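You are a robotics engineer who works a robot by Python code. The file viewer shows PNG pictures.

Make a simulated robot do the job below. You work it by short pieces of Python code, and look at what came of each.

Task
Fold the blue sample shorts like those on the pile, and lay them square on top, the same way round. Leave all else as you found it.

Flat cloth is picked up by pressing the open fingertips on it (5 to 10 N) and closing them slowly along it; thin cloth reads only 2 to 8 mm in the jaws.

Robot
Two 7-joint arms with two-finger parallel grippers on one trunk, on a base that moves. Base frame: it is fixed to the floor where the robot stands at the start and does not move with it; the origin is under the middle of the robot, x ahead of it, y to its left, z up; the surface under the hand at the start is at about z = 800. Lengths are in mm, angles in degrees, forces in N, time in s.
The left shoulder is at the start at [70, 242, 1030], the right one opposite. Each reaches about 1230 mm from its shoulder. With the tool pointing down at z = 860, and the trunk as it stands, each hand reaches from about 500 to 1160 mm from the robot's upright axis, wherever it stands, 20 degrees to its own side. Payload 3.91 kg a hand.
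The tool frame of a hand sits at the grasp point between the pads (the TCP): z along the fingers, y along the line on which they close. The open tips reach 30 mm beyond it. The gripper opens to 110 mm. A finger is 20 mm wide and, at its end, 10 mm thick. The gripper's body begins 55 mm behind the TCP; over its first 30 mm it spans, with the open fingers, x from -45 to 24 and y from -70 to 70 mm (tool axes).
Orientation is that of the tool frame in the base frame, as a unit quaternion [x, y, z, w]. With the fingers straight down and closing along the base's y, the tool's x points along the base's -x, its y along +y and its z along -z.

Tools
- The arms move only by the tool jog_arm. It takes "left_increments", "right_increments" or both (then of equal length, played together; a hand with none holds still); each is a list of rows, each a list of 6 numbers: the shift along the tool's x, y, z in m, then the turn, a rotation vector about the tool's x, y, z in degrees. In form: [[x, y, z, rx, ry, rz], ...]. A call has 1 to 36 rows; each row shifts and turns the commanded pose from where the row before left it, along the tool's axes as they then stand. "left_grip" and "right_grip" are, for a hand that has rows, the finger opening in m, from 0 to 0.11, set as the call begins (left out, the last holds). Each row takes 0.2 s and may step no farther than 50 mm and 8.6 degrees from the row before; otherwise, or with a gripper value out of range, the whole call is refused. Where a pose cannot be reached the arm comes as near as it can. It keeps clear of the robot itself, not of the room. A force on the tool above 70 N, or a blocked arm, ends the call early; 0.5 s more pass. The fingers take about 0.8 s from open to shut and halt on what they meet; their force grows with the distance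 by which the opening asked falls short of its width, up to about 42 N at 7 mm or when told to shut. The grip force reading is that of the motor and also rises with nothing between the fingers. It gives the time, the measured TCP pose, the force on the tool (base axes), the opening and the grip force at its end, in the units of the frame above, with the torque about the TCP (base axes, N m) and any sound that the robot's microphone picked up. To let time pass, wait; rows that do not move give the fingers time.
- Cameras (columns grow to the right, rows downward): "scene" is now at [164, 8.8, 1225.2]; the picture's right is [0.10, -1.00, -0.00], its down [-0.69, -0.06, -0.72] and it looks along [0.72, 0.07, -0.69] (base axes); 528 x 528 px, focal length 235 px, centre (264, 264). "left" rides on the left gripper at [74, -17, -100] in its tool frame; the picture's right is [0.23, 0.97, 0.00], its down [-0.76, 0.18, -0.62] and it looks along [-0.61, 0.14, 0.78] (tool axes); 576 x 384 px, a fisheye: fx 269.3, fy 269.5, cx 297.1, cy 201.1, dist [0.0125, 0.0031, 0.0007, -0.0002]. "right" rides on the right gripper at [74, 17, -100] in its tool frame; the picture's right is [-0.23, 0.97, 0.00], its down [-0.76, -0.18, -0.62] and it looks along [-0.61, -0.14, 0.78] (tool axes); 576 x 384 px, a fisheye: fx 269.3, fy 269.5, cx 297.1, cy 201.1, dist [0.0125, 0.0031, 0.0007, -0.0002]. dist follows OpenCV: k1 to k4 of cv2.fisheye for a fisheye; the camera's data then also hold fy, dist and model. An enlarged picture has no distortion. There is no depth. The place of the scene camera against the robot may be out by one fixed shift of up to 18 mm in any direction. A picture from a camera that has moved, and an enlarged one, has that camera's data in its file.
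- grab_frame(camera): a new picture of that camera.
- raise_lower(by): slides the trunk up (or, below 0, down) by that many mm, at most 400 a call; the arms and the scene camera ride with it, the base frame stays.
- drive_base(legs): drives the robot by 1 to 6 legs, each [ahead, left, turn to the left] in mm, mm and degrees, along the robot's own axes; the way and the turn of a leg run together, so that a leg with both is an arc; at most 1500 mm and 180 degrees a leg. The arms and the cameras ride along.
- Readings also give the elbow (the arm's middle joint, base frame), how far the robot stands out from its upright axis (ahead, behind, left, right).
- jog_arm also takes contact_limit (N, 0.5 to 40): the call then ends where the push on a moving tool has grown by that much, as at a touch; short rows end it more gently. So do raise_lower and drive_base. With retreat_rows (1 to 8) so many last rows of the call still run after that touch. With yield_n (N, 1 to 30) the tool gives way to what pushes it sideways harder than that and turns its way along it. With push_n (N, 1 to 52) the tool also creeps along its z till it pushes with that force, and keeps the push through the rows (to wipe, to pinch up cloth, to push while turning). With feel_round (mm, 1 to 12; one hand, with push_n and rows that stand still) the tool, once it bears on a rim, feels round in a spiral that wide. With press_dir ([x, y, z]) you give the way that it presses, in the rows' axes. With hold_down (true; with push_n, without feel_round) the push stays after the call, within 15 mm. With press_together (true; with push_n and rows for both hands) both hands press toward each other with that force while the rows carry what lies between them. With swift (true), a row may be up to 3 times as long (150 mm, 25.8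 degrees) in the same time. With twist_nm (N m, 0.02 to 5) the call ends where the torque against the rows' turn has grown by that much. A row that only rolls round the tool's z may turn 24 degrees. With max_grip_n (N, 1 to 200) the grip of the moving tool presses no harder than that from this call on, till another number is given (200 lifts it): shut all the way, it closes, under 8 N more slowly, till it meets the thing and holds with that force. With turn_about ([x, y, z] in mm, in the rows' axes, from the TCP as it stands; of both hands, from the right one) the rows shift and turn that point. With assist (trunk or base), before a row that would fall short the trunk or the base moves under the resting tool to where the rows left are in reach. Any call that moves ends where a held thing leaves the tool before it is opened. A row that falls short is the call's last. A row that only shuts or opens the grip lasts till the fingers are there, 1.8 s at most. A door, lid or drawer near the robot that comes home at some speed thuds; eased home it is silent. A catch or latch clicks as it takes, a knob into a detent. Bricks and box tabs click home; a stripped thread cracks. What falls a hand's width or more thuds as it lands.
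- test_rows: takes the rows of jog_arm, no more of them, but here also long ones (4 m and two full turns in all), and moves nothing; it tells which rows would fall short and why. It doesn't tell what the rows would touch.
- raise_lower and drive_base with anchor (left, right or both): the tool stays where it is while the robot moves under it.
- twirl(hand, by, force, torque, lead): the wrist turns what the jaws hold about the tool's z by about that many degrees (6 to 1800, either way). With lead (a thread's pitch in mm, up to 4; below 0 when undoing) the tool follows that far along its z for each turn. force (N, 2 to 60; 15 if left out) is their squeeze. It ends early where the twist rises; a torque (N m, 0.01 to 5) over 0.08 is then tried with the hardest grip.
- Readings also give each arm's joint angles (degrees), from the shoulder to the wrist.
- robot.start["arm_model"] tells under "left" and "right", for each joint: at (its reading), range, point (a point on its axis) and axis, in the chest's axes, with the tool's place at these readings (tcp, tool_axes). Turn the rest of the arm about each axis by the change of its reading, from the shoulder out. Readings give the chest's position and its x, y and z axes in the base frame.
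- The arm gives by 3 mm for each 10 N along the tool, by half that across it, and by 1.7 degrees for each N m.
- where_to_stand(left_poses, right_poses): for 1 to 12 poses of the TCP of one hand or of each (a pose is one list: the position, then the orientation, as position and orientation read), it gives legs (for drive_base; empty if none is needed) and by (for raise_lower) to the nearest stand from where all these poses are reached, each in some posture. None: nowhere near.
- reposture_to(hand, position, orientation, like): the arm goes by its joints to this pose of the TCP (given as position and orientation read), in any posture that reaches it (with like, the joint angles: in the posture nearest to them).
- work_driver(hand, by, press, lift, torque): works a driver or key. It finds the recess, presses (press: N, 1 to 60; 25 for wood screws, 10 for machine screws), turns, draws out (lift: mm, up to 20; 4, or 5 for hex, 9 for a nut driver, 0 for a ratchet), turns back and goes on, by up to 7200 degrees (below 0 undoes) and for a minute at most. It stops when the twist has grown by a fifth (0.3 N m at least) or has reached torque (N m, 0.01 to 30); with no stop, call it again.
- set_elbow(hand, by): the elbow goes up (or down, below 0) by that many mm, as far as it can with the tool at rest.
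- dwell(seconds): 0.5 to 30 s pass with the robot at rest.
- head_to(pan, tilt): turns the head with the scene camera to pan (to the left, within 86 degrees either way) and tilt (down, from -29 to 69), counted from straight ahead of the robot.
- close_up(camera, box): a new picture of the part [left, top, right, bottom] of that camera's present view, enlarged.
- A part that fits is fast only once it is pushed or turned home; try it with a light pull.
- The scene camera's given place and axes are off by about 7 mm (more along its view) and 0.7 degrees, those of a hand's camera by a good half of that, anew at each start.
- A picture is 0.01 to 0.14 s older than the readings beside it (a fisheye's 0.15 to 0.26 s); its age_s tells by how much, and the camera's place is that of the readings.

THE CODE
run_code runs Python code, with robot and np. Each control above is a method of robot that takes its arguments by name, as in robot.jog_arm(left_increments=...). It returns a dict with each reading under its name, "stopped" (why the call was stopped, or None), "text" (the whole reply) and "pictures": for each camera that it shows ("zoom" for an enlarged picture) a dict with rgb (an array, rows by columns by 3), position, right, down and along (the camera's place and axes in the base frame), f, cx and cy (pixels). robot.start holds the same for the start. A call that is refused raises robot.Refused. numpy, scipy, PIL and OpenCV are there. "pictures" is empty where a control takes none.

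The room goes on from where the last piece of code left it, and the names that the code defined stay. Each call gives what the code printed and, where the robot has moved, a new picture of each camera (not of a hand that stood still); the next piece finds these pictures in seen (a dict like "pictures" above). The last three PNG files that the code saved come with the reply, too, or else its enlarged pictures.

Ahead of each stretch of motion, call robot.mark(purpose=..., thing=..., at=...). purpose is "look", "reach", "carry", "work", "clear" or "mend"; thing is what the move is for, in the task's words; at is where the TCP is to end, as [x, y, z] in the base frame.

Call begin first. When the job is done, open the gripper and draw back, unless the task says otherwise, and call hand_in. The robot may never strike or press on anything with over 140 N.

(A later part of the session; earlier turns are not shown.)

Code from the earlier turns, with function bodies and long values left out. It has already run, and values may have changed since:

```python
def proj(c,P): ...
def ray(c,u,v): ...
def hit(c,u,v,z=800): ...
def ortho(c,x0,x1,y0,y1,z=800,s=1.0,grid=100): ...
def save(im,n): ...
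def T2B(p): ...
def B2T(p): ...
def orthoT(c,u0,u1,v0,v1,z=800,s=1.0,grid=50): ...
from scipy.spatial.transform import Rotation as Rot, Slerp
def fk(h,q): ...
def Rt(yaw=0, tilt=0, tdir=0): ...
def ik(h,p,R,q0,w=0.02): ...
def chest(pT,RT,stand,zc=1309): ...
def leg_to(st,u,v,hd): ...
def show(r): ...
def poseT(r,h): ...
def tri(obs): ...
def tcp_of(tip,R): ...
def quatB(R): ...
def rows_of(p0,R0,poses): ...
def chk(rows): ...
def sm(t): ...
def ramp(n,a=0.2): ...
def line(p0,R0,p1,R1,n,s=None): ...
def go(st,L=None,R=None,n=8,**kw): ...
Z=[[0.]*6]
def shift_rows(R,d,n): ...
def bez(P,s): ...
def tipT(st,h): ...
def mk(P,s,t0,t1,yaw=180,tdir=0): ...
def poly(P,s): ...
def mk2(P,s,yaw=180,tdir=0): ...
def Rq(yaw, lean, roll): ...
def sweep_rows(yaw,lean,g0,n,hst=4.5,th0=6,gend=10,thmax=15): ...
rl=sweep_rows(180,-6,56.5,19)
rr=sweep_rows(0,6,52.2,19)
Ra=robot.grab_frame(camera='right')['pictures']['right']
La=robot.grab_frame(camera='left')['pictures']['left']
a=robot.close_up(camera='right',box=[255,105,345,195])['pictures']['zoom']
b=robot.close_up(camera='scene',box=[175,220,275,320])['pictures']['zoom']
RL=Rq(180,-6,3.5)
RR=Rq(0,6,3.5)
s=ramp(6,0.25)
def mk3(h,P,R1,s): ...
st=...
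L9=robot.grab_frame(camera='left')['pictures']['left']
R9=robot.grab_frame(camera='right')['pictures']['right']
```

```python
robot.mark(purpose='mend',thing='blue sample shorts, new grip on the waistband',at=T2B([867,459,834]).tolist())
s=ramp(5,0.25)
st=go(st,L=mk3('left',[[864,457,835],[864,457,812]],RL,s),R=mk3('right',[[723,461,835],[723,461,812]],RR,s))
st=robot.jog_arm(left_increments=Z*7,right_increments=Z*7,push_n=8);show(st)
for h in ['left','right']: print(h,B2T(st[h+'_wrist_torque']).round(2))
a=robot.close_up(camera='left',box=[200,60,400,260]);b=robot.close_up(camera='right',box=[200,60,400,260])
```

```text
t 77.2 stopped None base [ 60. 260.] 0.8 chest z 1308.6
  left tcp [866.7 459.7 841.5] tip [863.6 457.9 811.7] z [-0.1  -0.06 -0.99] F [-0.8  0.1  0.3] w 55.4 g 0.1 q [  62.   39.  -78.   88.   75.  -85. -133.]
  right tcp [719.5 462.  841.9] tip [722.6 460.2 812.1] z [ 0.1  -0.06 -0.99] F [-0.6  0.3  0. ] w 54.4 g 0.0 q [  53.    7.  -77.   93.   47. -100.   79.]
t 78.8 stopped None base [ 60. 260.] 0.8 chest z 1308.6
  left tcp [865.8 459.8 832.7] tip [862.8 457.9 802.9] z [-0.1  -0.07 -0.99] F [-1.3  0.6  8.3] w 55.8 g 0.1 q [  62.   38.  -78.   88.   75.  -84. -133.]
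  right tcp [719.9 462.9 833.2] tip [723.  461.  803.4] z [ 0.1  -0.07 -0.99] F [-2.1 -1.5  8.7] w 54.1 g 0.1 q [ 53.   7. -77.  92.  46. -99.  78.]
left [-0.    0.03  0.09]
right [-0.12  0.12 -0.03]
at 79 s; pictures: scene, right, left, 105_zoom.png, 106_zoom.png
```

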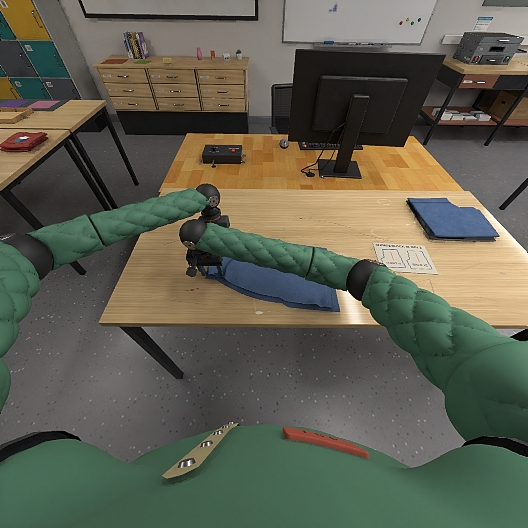

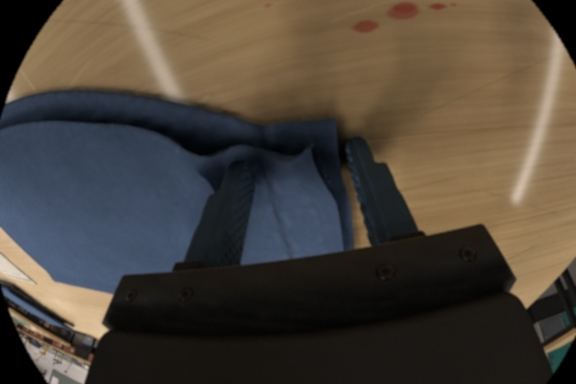

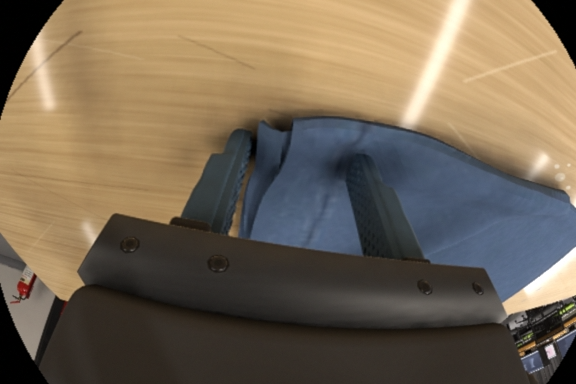

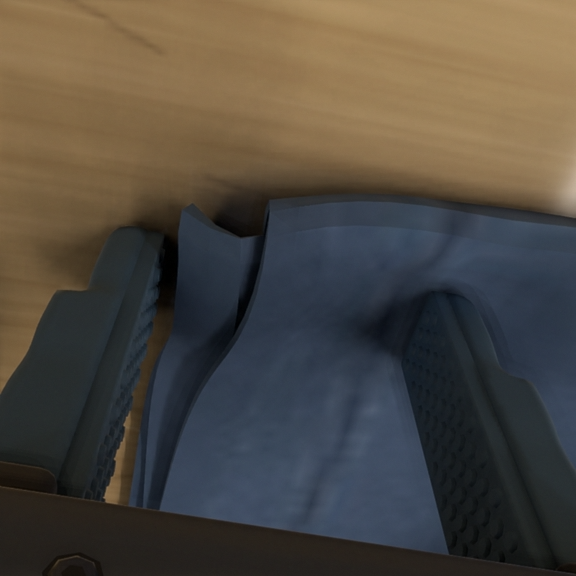

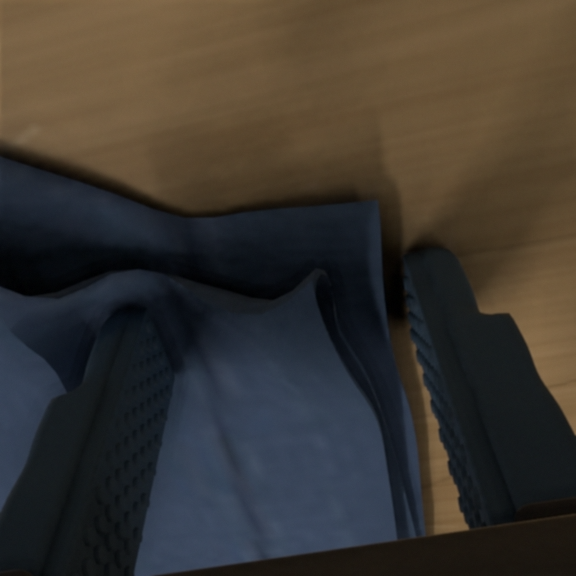

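```python
def sweep_rows(yaw,lean,g0,n,hst=3.0,th0=3.5,gend=10,thmax=7,rate=2.3):
    def pose(g):
        th=min(thmax,max(th0,np.degrees(np.arcsin(min(1,hst/(g+6))))))
        R=Rq(yaw,lean,th);gh=R[:,1]*np.sign(R[1,1])
        return gh*g/2-30*R[:,2],R
    P=[pose(max(gend,g0-rate*k)) for k in range(n+1)]
    return rows_of(*P[0],P[1:])
rl=sweep_rows(180,-6,55.8,21);rr=sweep_rows(0,6,54.1,21)
robot.mark(purpose='work',thing='blue sample shorts, pinch the waistband',at=T2B([866,439,833]).tolist())
st=robot.jog_arm(left_increments=rl,right_increments=rr,left_grip=0,right_grip=0,max_grip_n=7.5,push_n=8);show(st)
for h in ['left','right']: print(h,B2T(st[h+'_wrist_torque']).round(2))
a=robot.close_up(camera='left',box=[240,90,360,210]);b=robot.close_up(camera='right',box=[240,90,360,210])
```

```text
t 83.3 stopped None base [ 60. 260.] 0.8 chest z 1308.6
  left tcp [865.1 437.6 833.7] tip [862.  434.1 804.1] z [-0.11 -0.12 -0.99] F [-1.3  1.7  6.4] w 14.8 g 4.9 q [  61.   37.  -77.   88.   76.  -83. -133.]
  right tcp [720.3 443.7 833.7] tip [723.5 440.  804.1] z [ 0.11 -0.12 -0.99] F [1.5 1.7 7. ] w 17.3 g 5.9 q [  53.    8.  -78.   93.   46. -102.   78.]
left [0.02 0.02 0.  ]
right [ 0.    0.   -0.04]
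at 83 s; pictures: scene, right, left, 109_zoom.png, 110_zoom.png
```

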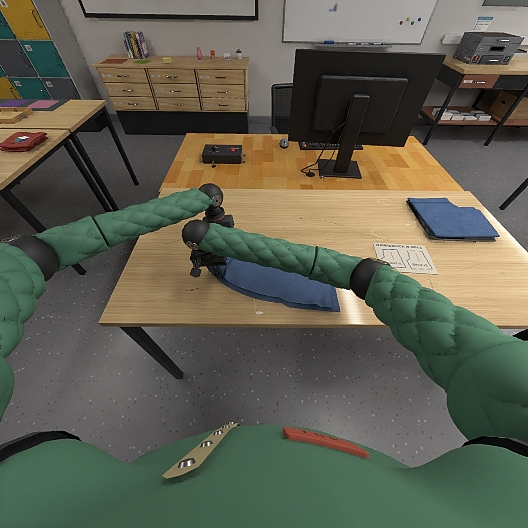

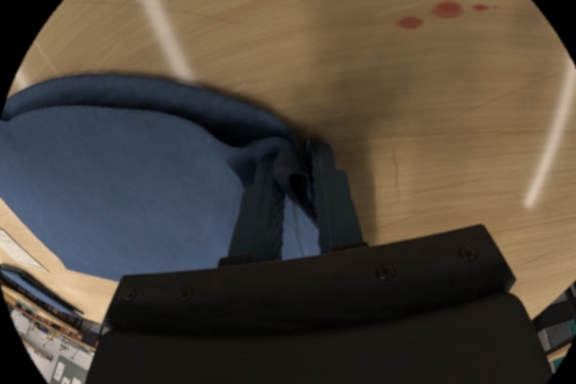

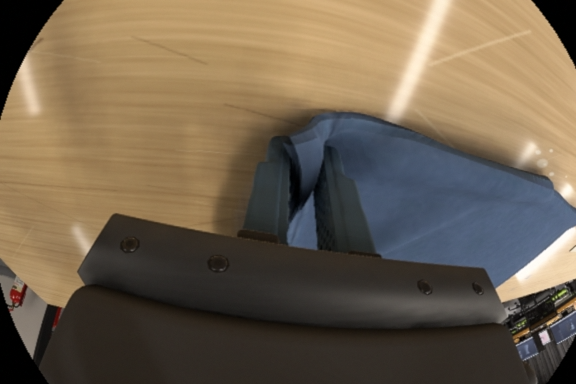

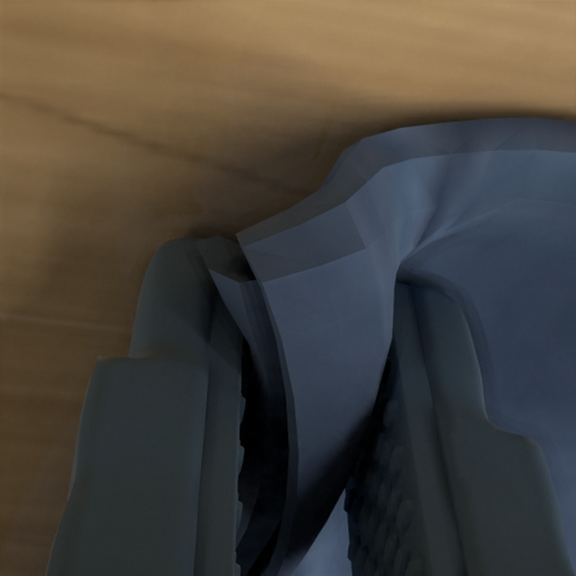

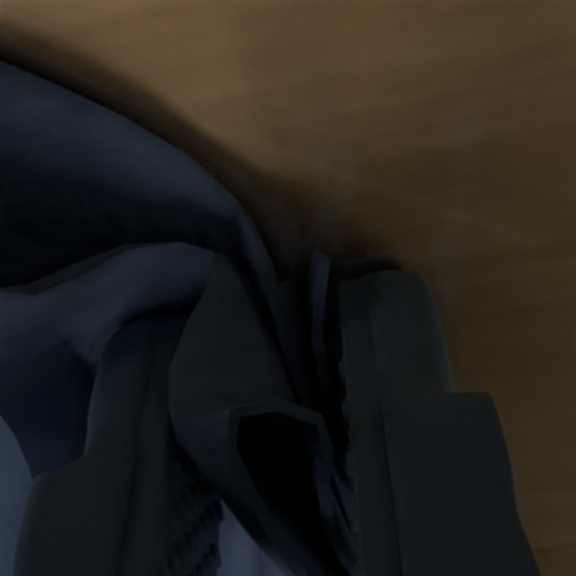

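```python
st=robot.jog_arm(left_increments=Z*5,right_increments=Z*5,left_grip=0,right_grip=0,max_grip_n=30,push_n=7);show(st)
RL=Rq(180,-6,0);RR=Rq(0,6,0)
robot.mark(purpose='carry',thing='blue sample shorts, by the waistband',at=T2B([865,390,960]).tolist())
s=ramp(8,0.25)
st=go(st,L=mk3('left',[[862,430,870],[862,390,930]],RL,s),R=mk3('right',[[723.5,436,870],[723.5,396,930]],RR,s))
a=robot.close_up(camera='left',box=[180,30,460,280]);b=robot.close_up(camera='right',box=[140,30,420,280]);c=robot.close_up(camera='scene',box=[180,180,350,330])
```

```text
t 84.7 stopped None base [ 60. 260.] 0.8 chest z 1308.5
  left tcp [864.4 436.6 833.7] tip [861.3 432.9 804.1] z [-0.1  -0.12 -0.99] F [-0.8  0.7  7.7] w 7.7 g 27.5 q [  61.   38.  -77.   88.   76.  -82. -133.]
  right tcp [719.4 442.3 836. ] tip [722.7 438.6 806.4] z [ 0.11 -0.12 -0.99] F [ 0.8 -2.3  9. ] w 10.8 g 21.7 q [  54.    8.  -78.   93.   46. -102.   78.]
t 87.3 stopped None base [ 60. 260.] 0.8 chest z 1309.3
  left tcp [865.1 390.5 958.8] tip [861.9 390.5 929. ] z [-0.11  0.   -0.99] F [-1.3  0.1  0.4] w 6.8 g 31.9 q [  69.   34.  -76.   92.   77.  -95. -124.]
  right tcp [721.1 394.3 957.7] tip [724.  394.2 927.8] z [ 0.1 -0.  -1. ] F [ 1.2 -0.4  0.2] w 7.9 g 29.5 q [  59.   15.  -73.  105.   56. -104.   81.]
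at 87 s; pictures: scene, right, left, 114_zoom.png, 115_zoom.png, 116_zoom.png
```

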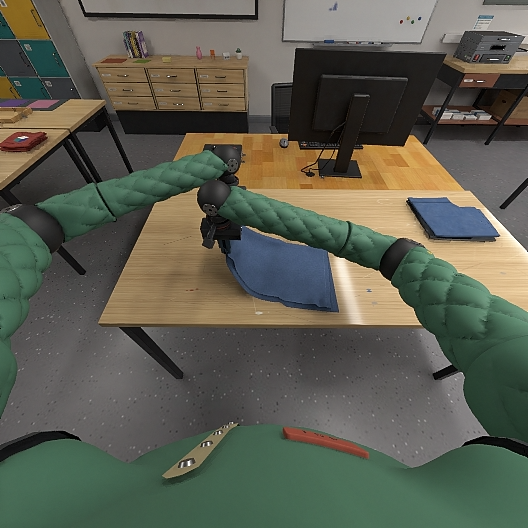

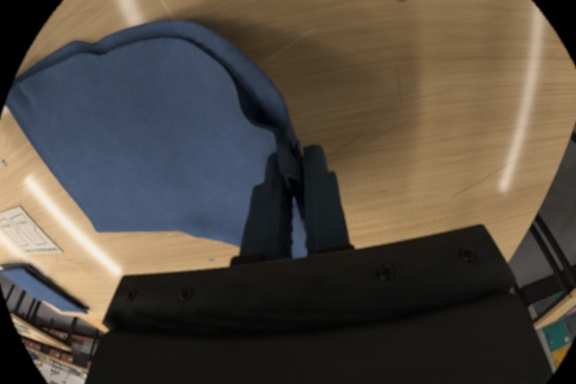

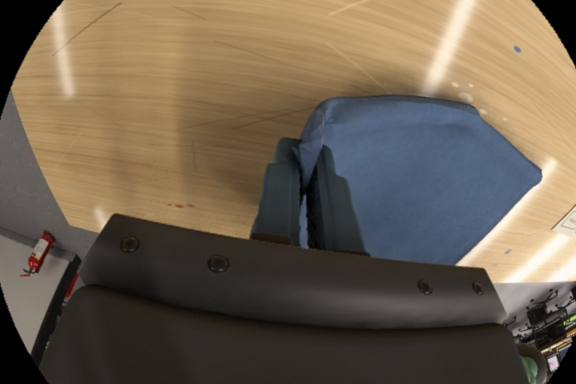

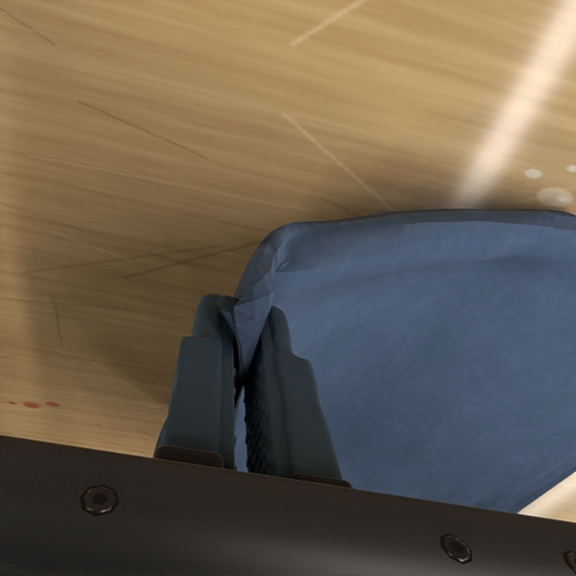

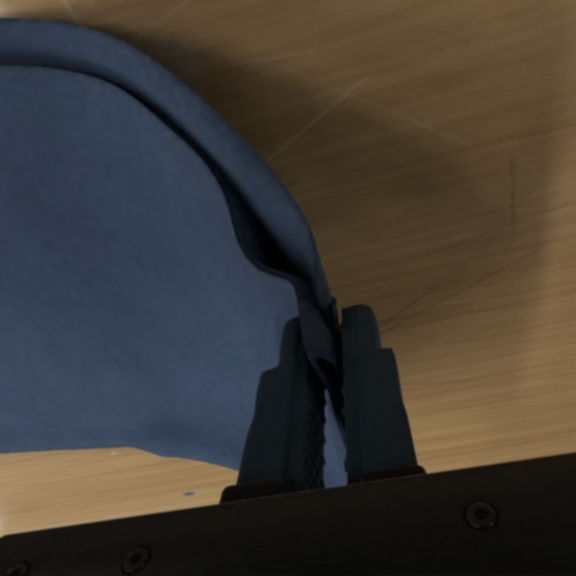

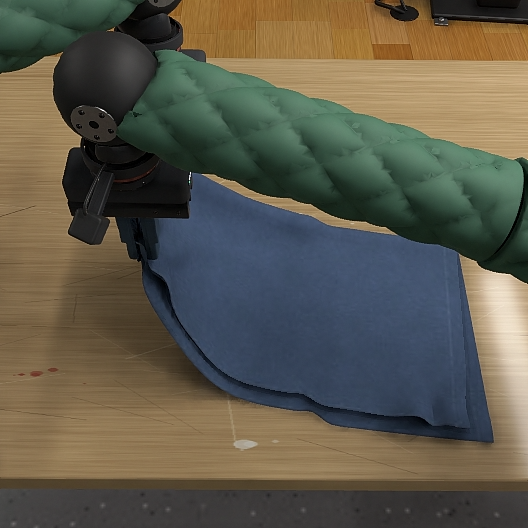

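```python
def Rz(a): return Rot.from_euler('z',a,degrees=True).as_matrix()
def pair(c,yaw,roll,half=69):
    # c: midpoint of the fingertips; yaw 0: left hand far; roll>0: fingers toward the legs' side
    d=Rz(yaw)@np.array([half,0,0]);c=np.array(c,float)
    A=Rz(yaw)@Rq(180,-6,roll);B=Rz(yaw)@Rq(0,6,roll)
    return (tcp_of(c+d,A),A),(tcp_of(c-d,B),B)
for zc in [1309,1400]:
  print('chest',zc)
  q={h:np.array(st[h+'_joint angles']) for h in ['left','right']}
  for c,yaw,roll,stand in [([850,300,1150],40,0,(60,260,0)),([950,250,1300],98,0,(60,260,0)),([1135,-515,1300],90,0,(250,-410,-8)),([905,-515,1060],90,0,(250,-410,-8)),([1135,-515,860],90,-15,(250,-410,-8))]:
    out=[]
    for h,(p,R) in zip(['left','right'],pair(c,yaw,roll)):
        q[h],e=ik(h,*chest(p,R,stand,zc),q[h]);out.append((np.round(q[h]).astype(int).tolist(),round(e,1)))
    print(c,out)
import glob;print(sorted(glob.glob('*'))[-80:])
```

```text
chest 1309
[850, 300, 1150] [([80, 29, -70, 88, 87, -104, -83], np.float64(0.0)), ([70, 25, -59, 106, 74, -111, 32], np.float64(0.0))]
[950, 250, 1300] [([89, 24, -66, 80, 88, -108, -26], np.float64(0.0)), ([84, 22, -56, 76, 81, -115, -46], np.float64(0.0))]
[1135, -515, 1300] [([89, 27, -66, 81, 88, -108, -28], np.float64(0.0)), ([85, 19, -57, 75, 81, -115, -45], np.float64(0.0))]
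[905, -515, 1060] [([73, 38, -75, 118, 82, -94, -5], np.float64(0.0)), ([65, 38, -64, 116, 80, -101, -26], np.float64(0.0))]
[1135, -515, 860] [([67, 24, -78, 69, 86, -90, -40], np.float64(0.0)), ([64, 16, -69, 61, 76, -98, -58], np.float64(0.0))]
chest 1400
[850, 300, 1150] [([75, 30, -72, 88, 83, -99, -84], np.float64(0.0)), ([65, 27, -63, 106, 69, -105, 30], np.float64(0.0))]
[950, 250, 1300] [([84, 26, -68, 83, 85, -103, -26], np.float64(0.0)), ([78, 23, -57, 79, 77, -111, -47], np.float64(0.0))]
[1135, -515, 1300] [([83, 28, -68, 84, 85, -103, -28], np.float64(0.0)), ([78, 21, -57, 78, 77, -111, -46], np.float64(0.0))]
[905, -515, 1060] [([68, 38, -78, 116, 74, -90, -7], np.float64(0.0)), ([58, 38, -66, 114, 72, -97, -29], np.float64(0.0))]
[1135, -515, 860] [([63, 21, -80, 62, 83, -85, -45], np.float64(0.0)), ([60, 13, -69, 54, 72, -93, -62], np.float64(0.0))]
['a.png', 'b.png', 'c.png', 'now.json', 'o1.png', 'o2.png', 'pics', 'printed.txt', 'z1.png']
at 87 s; pictures: none, as the robot has not moved
```

```python
def mid(st): return (tipT(st,'left')+tipT(st,'right'))/2
def pairpath(keys,s):
    K=poly(keys,s);P=[pair(k[:3],k[3],k[4]) for k in K]
    return [p[0] for p in P],[p[1] for p in P]
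c0=mid(st);print(c0)
s=ramp(24,0.2)
PL,PR=pairpath([[*c0,0,0],[800,330,1050,5,0],[830,270,1170,30,2],[890,240,1265,65,4],[945,228,1312,98,5]],s)
rl=rows_of(*poseT(st,'left'),PL);rr=rows_of(*poseT(st,'right'),PR);print(chk(rl),chk(rr))
tx=robot.test_rows(left_increments=rl,right_increments=rr)['text'];print(tx)
if tx.startswith('every row'):
    robot.mark(purpose='carry',thing='blue sample shorts, to the pile',at=T2B(PL[-1][0]).tolist())
    st=go(st,L=PL,R=PR)
    c=robot.close_up(camera='scene',box=[170,70,390,290])
```

```text
[792.96725169 392.32753786 928.40988625]
(np.float64(26.0), np.float64(7.23), 24) (np.float64(31.6), np.float64(7.15), 24)
every row is in reach
t 93.2 stopped None base [ 60. 260.] 0.8 chest z 1310.9
  left tcp [ 931.7  297.6 1340.9] tip [ 934.8  295.  1311.2] z [ 0.1  -0.08 -0.99] F [ 0.5  0.2 -0.6] w 6.3 g 31.3 q [  96.   25.  -73.   84.   90. -102.  -23.]
  right tcp [ 953.1  155.5 1340.7] tip [ 955.3  159.1 1311. ] z [ 0.08  0.12 -0.99] F [-0.1  0.6 -1.9] w 7.6 g 27.6 q [  93.   29.  -69.   82.   90. -104.  -44.]
at 93 s; pictures: scene, right, left, 120_zoom.png
```

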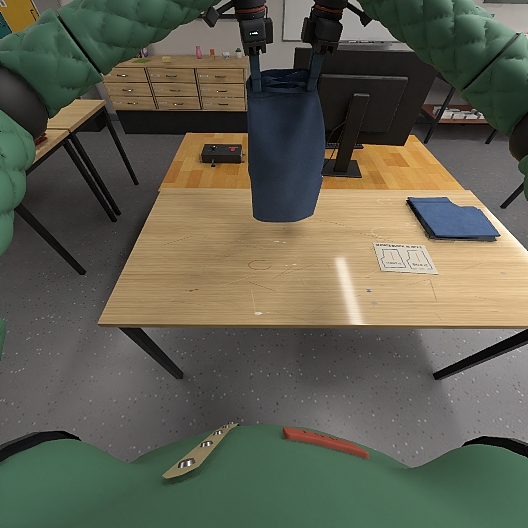

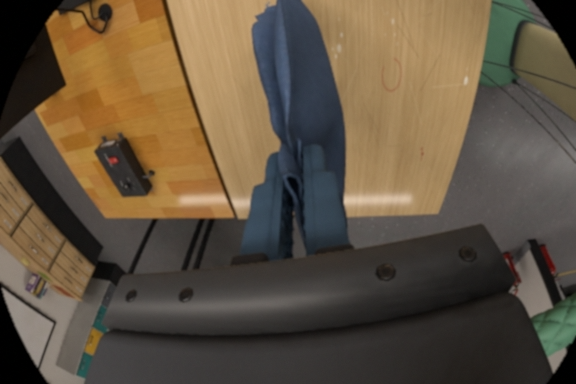

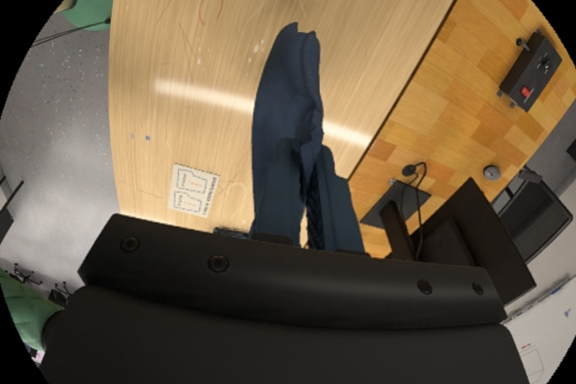

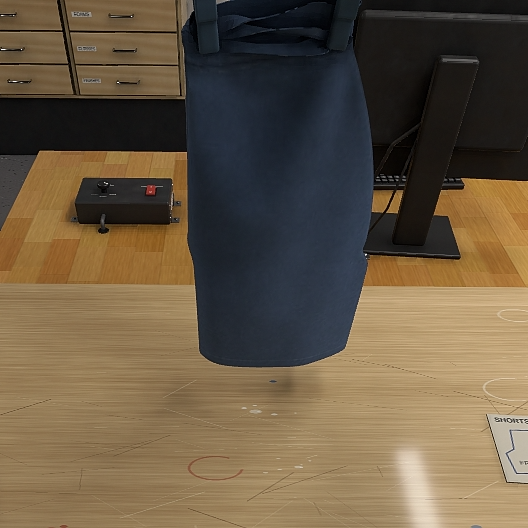

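```python
S10=seen['scene'];R10=seen['right'];L10=seen['left'];Z10=c['pictures']['zoom']
for z in [0,200,350]: print('base',z,[np.round(B2T(hit(R10,*p,z))[:2]).tolist() for p in [(483,70),(490,78),(500,82),(490,10)]],[np.round(B2T(hit(L10,*p,z))[:2]).tolist() for p in [(108,20),(100,30),(70,30)]])
print('hem inner',tri([(Z10,(199,352)),(L10,(316,32))]))
def hitU(c,px,u):
    o=B2T(c['position']);d=B2T(ray(c,*px));return o+d*(u-o[0])/d[0]
for p in [(199,352),(270,366),(347,349),(367,257),(188,243)]: print(p,hitU(Z10,p,960).round())
Zp2=robot.close_up(camera='scene',box=[402,165,506,269])['pictures']['zoom']
save(orthoT(Zp2,850,1300,-850,-380,830,1.5),'a.png')
```

```text
base 0 [[-12.0, 489.0], [-75.0, 533.0], [-158.0, 548.0], [11.0, 130.0]] [[49.0, 24.0], [1.0, -39.0], [-219.0, -57.0]]
base 200 [[121.0, 430.0], [66.0, 468.0], [-5.0, 481.0], [140.0, 122.0]] [[167.0, 73.0], [126.0, 19.0], [-64.0, 4.0]]
base 350 [[220.0, 386.0], [172.0, 419.0], [110.0, 431.0], [237.0, 115.0]] [[256.0, 110.0], [220.0, 62.0], [53.0, 49.0]]
hem inner (array([1001.9,  312.1,  849.3]), [array([-0.7,  0.2]), array([-0.1,  0.5])])
(199, 352) [960. 308. 884.]
(270, 366) [960. 188. 854.]
(347, 349) [960.  63. 892.]
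(367, 257) [ 960.   62. 1057.]
(188, 243) [ 960.  316. 1078.]
at 96 s; pictures: a.png
```

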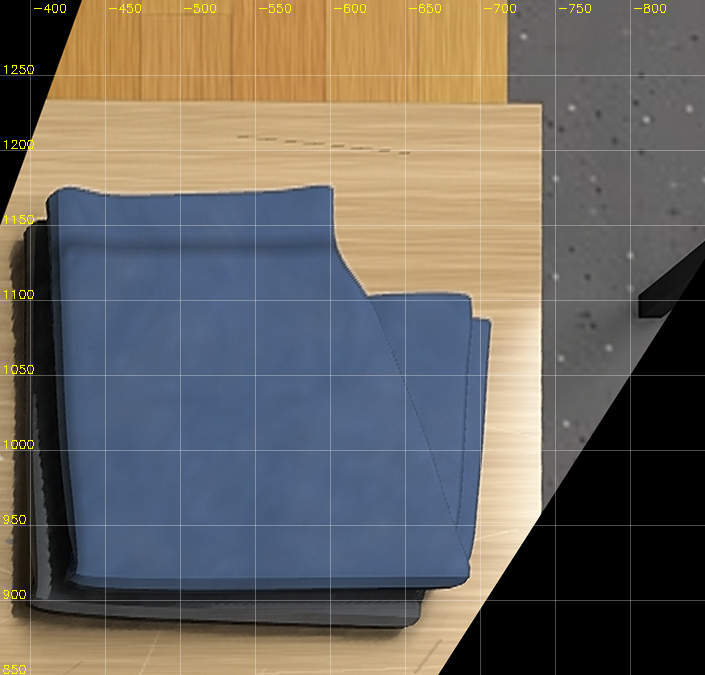

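```python
c0=mid(st)
PL,PR=pairpath([[*c0,98,5],[c0[0],c0[1],c0[2]+36,98,3]],ramp(3,0.3))
robot.mark(purpose='carry',thing='blue sample shorts, to the pile',at=T2B([1095,-441,1377]).tolist())
st=go(st,L=PL,R=PR)
lg=leg_to(st,225,-354,-7.2);print(lg)
st=robot.drive_base(legs=[lg]);show(st)
```

```text
t 97.2 stopped None base [ 60. 260.] 0.8 chest z 1308.4
  left tcp [ 933.6  297.5 1377.6] tip [ 935.7  294.5 1347.8] z [ 0.07 -0.1  -0.99] F [ 0.4  0.7 -0.2] w 6.3 g 31.1 q [  98.   24.  -72.   81.   93. -104.  -24.]
  right tcp [ 952.3  156.9 1377.8] tip [ 953.3  160.4 1348. ] z [ 0.03  0.12 -0.99] F [ 0.  -0.4 -1.5] w 7.6 g 27.4 q [  99.   29.  -75.   79.   96. -104.  -45.]
[199.46402716040674, -604.4922470054996, -8.0]
t 101.8 stopped None base [ 219. -369.] -7.6 chest z 1309.2
  left tcp [1091.1 -453.5 1377.1] tip [1092.8 -456.7 1347.3] z [ 0.06 -0.11 -0.99] F [ 0.1 -1.2 -1.1] w 6.3 g 30.6 q [  98.   24.  -72.   81.   93. -104.  -24.]
  right tcp [1090.6 -596.9 1379.2] tip [1092.  -593.8 1349.4] z [ 0.05  0.11 -0.99] F [ 0.6 -0.1 -2.3] w 7.6 g 28.1 q [  99.   29.  -74.   79.   96. -104.  -45.]
at 102 s; pictures: scene, right, left
```

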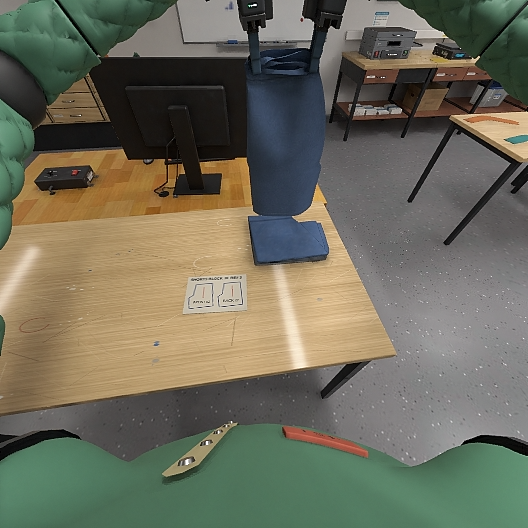

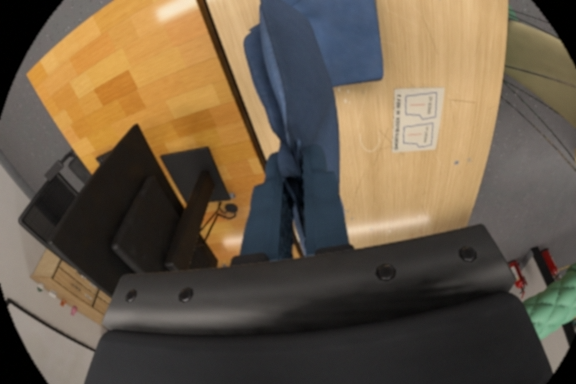

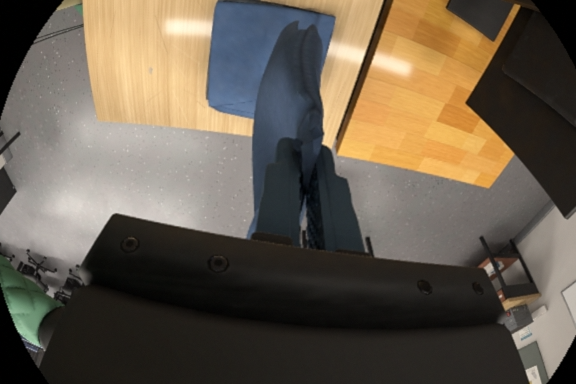

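```python
import time
L11=robot.grab_frame(camera='left')['pictures']['left'];R11=robot.grab_frame(camera='right')['pictures']['right'];S11=robot.grab_frame(camera='scene')['pictures']['scene']
Z11=robot.close_up(camera='scene',box=[235,160,345,270])['pictures']['zoom']
ZL11=robot.close_up(camera='left',box=[195,0,345,150])['pictures']['zoom']
save(Z11['rgb'],'a.png');save(ZL11['rgb'],'b.png')
save(np.hstack([orthoT(c,870,1250,-780,-380,830,1.3) for c in (Z11,L11,R11)]),'c.png')
```

```text
at 104 s; pictures: a.png, b.png, c.png
```

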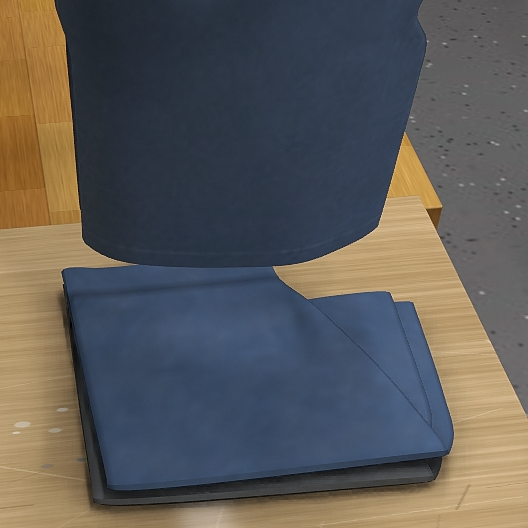

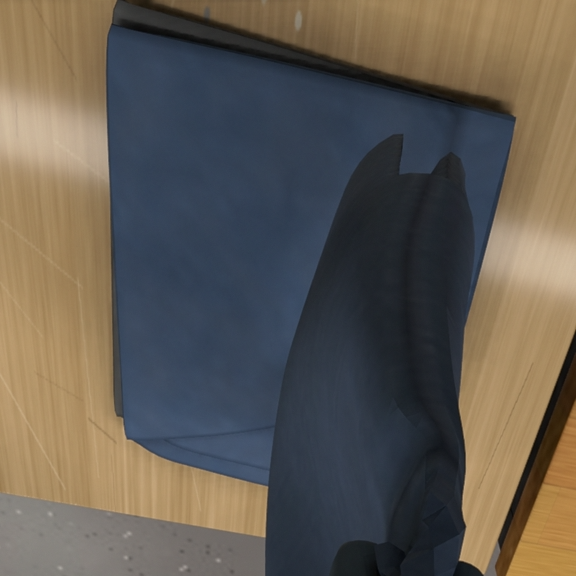

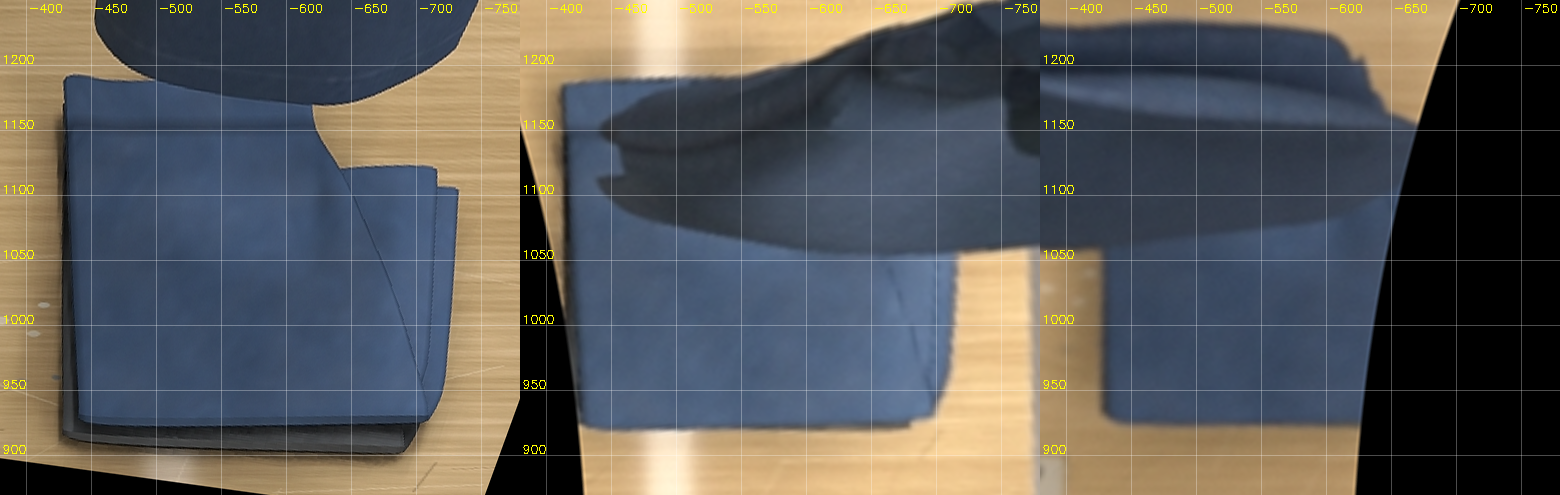

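```python
def shifted(c,d):
    c=dict(c);c['position']=c['position']+T2B(d);return c
# calibrate the scene camera on table marks seen by both
ZS=robot.close_up(camera='scene',box=[175,255,255,335])['pictures']['zoom'];save(ZS['rgb'],'a.png')
ZR=robot.close_up(camera='right',box=[370,70,470,170])['pictures']['zoom'];save(ZR['rgb'],'b.png')
Zc=shifted(Z11,[-3,13,0])
print('A inner hem',tri([(Zc,(82,238)),(ZL11,(402,134))]))
print('pile far-left',tri([(Zc,(63,269)),(ZL11,(515,118))]))
print('pile near-left',tri([(Zc,(107,487)),(ZL11,(111,27))]))
print('pile near-right',tri([(Zc,(449,453)),(ZL11,(128,438))]))
for p,u in [((220,266),1080),((377,227),1130),((377,227),1160),((426,38),1130),((67,30),1110)]: print(p,hitU(Zc,p,u).round())
```

```text
A inner hem (array([1107.4, -429.5,  925.1]), [array([-1. ,  0.3]), array([-0.3,  1.9])])
pile far-left (array([1186.6, -415.2,  830.9]), [array([-2.5,  0.4]), array([-1.1,  4.3])])
pile near-left (array([ 924.2, -428.1,  832.5]), [array([ 1.8, -0.2]), array([-0.1, -2.9])])
pile near-right (array([ 930.5, -701.4,  823.1]), [array([ 1.5, -0.6]), array([ 0.1, -1.4])])
(220, 266) [1080. -539.  907.]
(377, 227) [1130. -685.  893.]
(377, 227) [1160. -697.  869.]
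(426, 38) [1130. -694. 1062.]
(67, 30) [1110. -427. 1098.]
at 104 s; pictures: a.png, b.png
```

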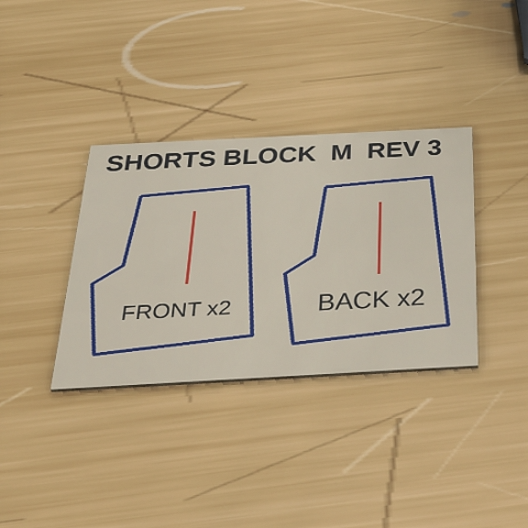

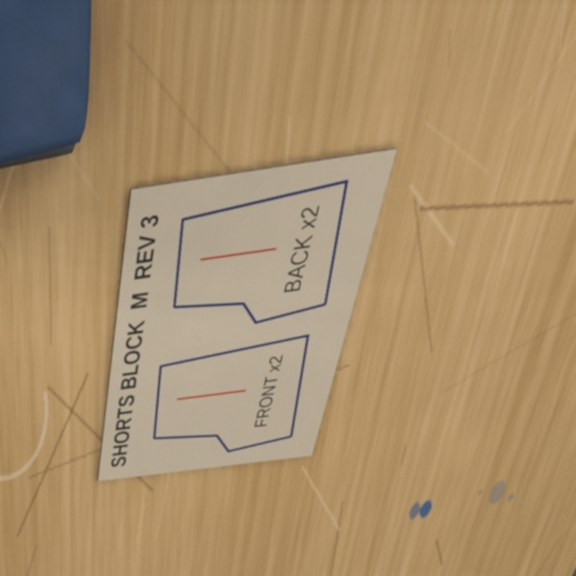

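```python
c0=mid(st)
s=ramp(26,0.15)
PL,PR=pairpath([[*c0,90,3],[1160,-527,1328,90,3],[1172,-527,1296,90,3],[1135,-525,1255,90,3],[1070,-521,1198,90,2],[1000,-518,1140,90,1],[932,-515,1086,90,0]],s)
rl=rows_of(*poseT(st,'left'),PL);rr=rows_of(*poseT(st,'right'),PR);print(chk(rl),chk(rr))
tx=robot.test_rows(left_increments=rl,right_increments=rr)['text'];print(tx)
if tx.startswith('every row'):
    robot.mark(purpose='carry',thing='blue sample shorts, lay the legs on the pile',at=T2B(PL[-1][0]).tolist())
    st=go(st,L=PL,R=PR)
    L12=robot.grab_frame(camera='left')['pictures']['left'];R12=robot.grab_frame(camera='right')['pictures']['right']
    Z12=robot.close_up(camera='scene',box=[220,140,360,280])['pictures']['zoom'];save(Z12['rgb'],'a.png')
    save(np.hstack([orthoT(c,870,1270,-800,-360,838,1.5) for c in (L12,R12)]),'c.png')
```

```text
(np.float64(23.8), np.float64(0.36), 26) (np.float64(23.8), np.float64(0.43), 26)
every row is in reach
t 110.6 stopped None base [ 219. -369.] -7.5 chest z 1310.2
  left tcp [ 933.8 -441.9 1115. ] tip [ 933.9 -445.  1085.2] z [ 0.   -0.1  -0.99] F [-0.4 -0.1 -1. ] w 6.3 g 30.3 q [ 84.  34. -83. 109.  87. -89.  -7.]
  right tcp [ 931.6 -584.3 1113.4] tip [ 931.6 -581.  1083.6] z [-0.    0.11 -0.99] F [ 0.2  0.1 -1. ] w 7.6 g 26.9 q [ 82.  42. -80. 109.  89. -91. -31.]
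at 111 s; pictures: scene, right, left, a.png, c.png
```

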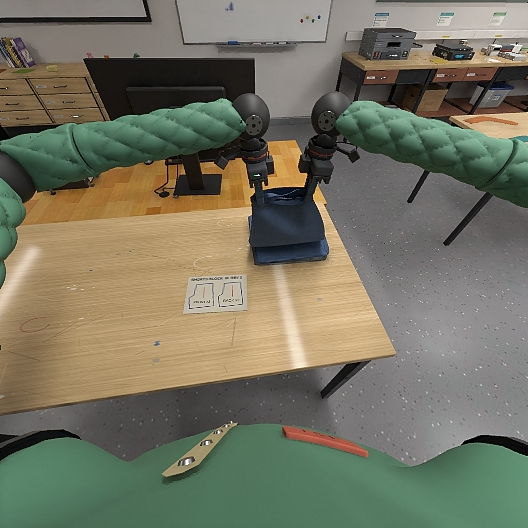

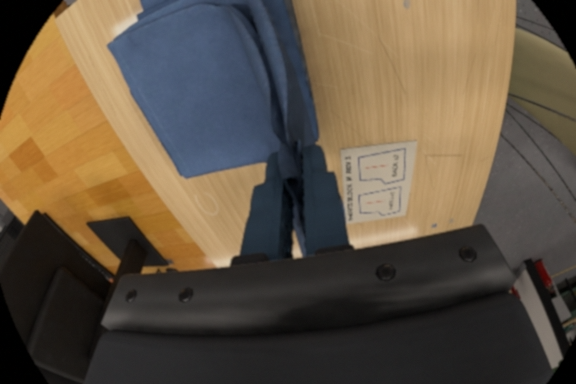

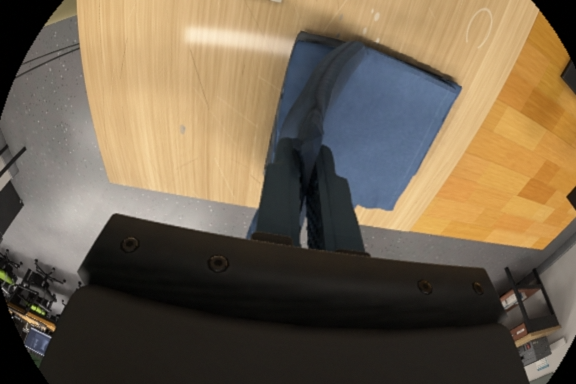

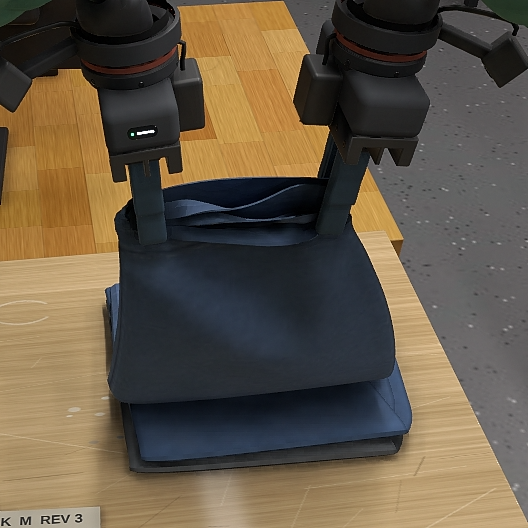

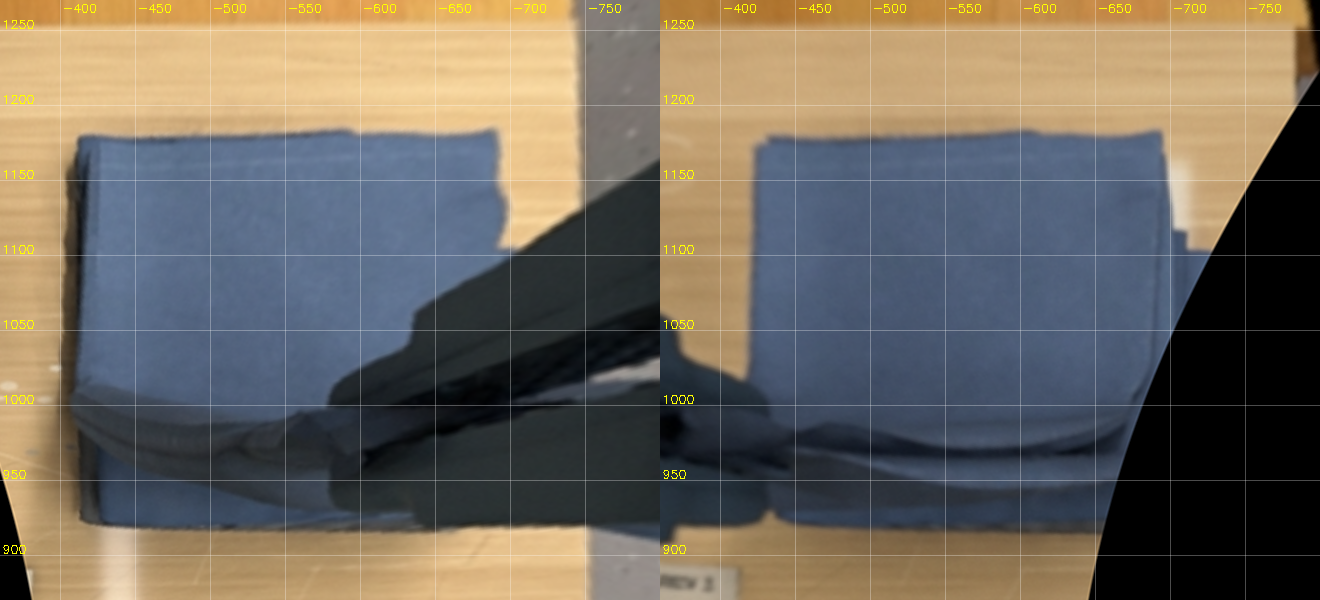

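```python
c0=mid(st)
PL,PR=pairpath([[*c0,90,0],[918,-540,1087,90,0],[900,-547,1088,90,0],[882,-547,1088,90,0]],ramp(8,0.25))
robot.mark(purpose='carry',thing='blue sample shorts, square the legs on the pile',at=T2B(PL[-1][0]).tolist())
st=go(st,L=PL,R=PR)
def look(z=838):
    L=robot.grab_frame(camera='left')['pictures']['left'];R=robot.grab_frame(camera='right')['pictures']['right']
    Zs=robot.close_up(camera='scene',box=[220,150,360,290])['pictures']['zoom'];save(Zs['rgb'],'a.png')
    save(np.hstack([orthoT(c,850,1250,-800,-360,z,1.5) for c in (L,R)]),'c.png');return L,R,Zs
L13,R13,Z13=look()
```

```text
t 113.2 stopped None base [ 219. -369.] -7.5 chest z 1310.9
  left tcp [ 880.9 -474.6 1119.3] tip [ 880.7 -477.9 1089.5] z [-0.01 -0.11 -0.99] F [-0.6  1.  -1. ] w 6.3 g 30.4 q [ 84.  31. -82. 114.  87. -90.  -1.]
  right tcp [ 881.7 -618.9 1119.6] tip [ 881.6 -615.9 1089.8] z [-0.    0.1  -0.99] F [ 0.6  0.7 -1.1] w 7.6 g 28.0 q [ 82.  48. -80. 116.  89. -91. -30.]
at 113 s; pictures: scene, right, left, a.png, c.png
```

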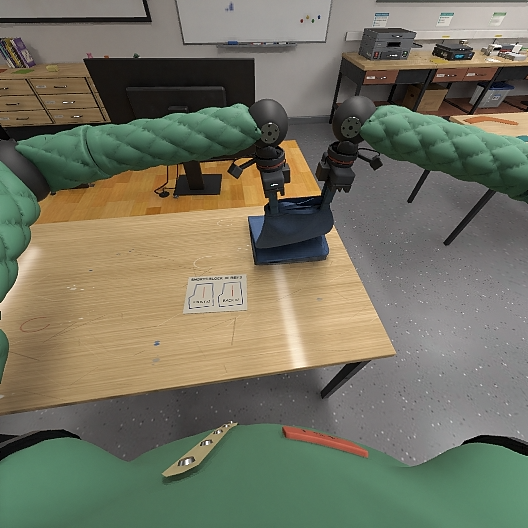

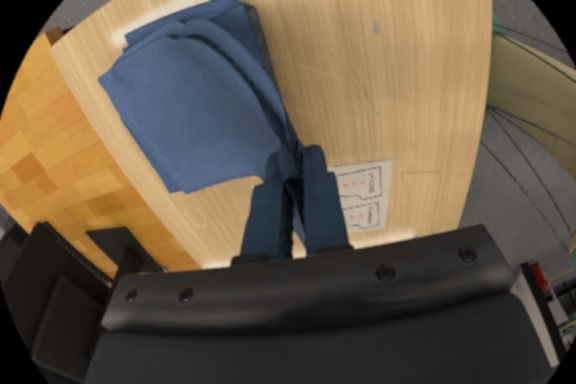

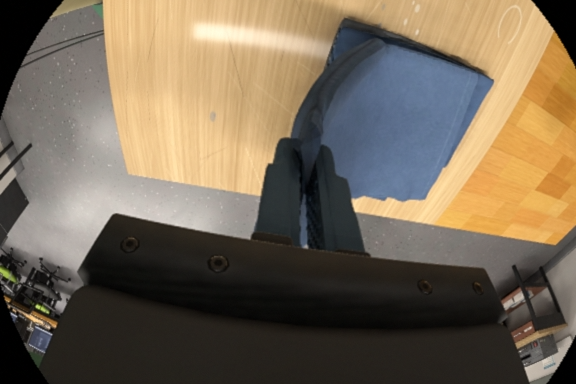

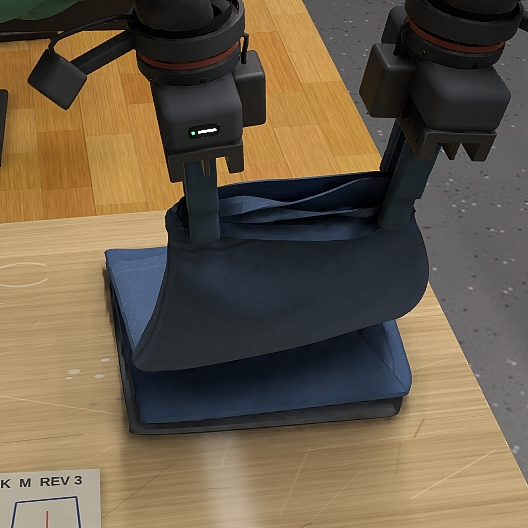

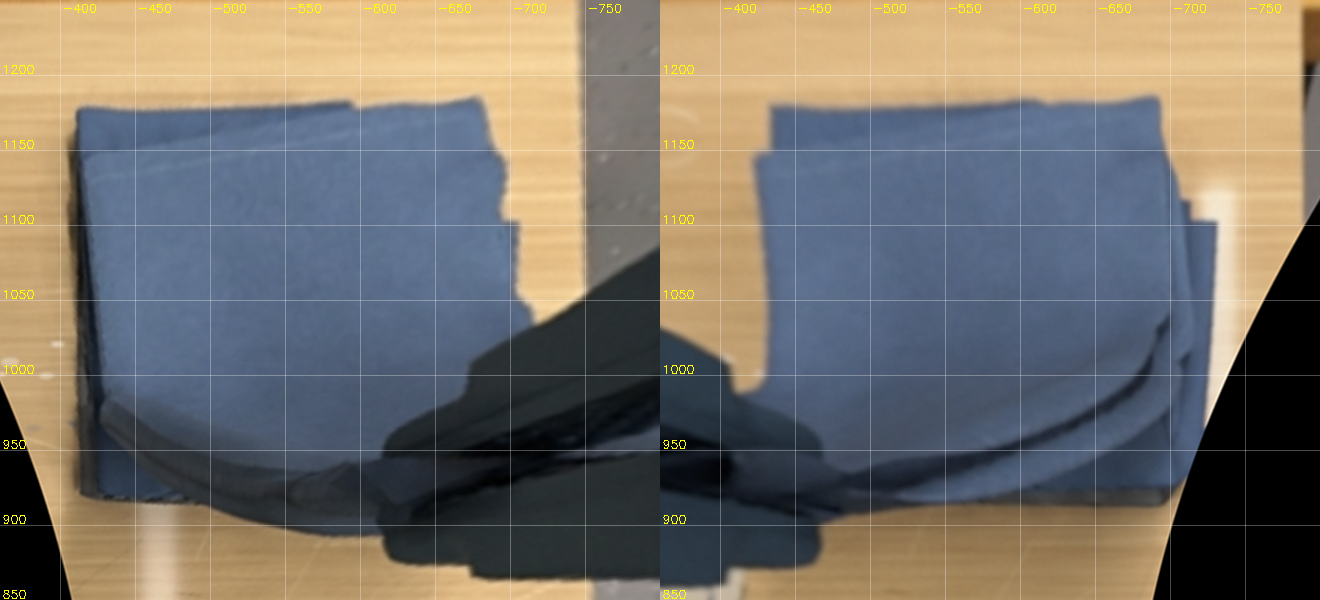

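```python
a=robot.close_up(camera='right',box=[90,5,210,125])['pictures']['zoom']
b=robot.close_up(camera='left',box=[370,130,470,230])['pictures']['zoom']
c=robot.close_up(camera='left',box=[330,10,500,180])['pictures']['zoom']
```

```text
at 113 s; pictures: 144_zoom.png, 145_zoom.png, 146_zoom.png
```

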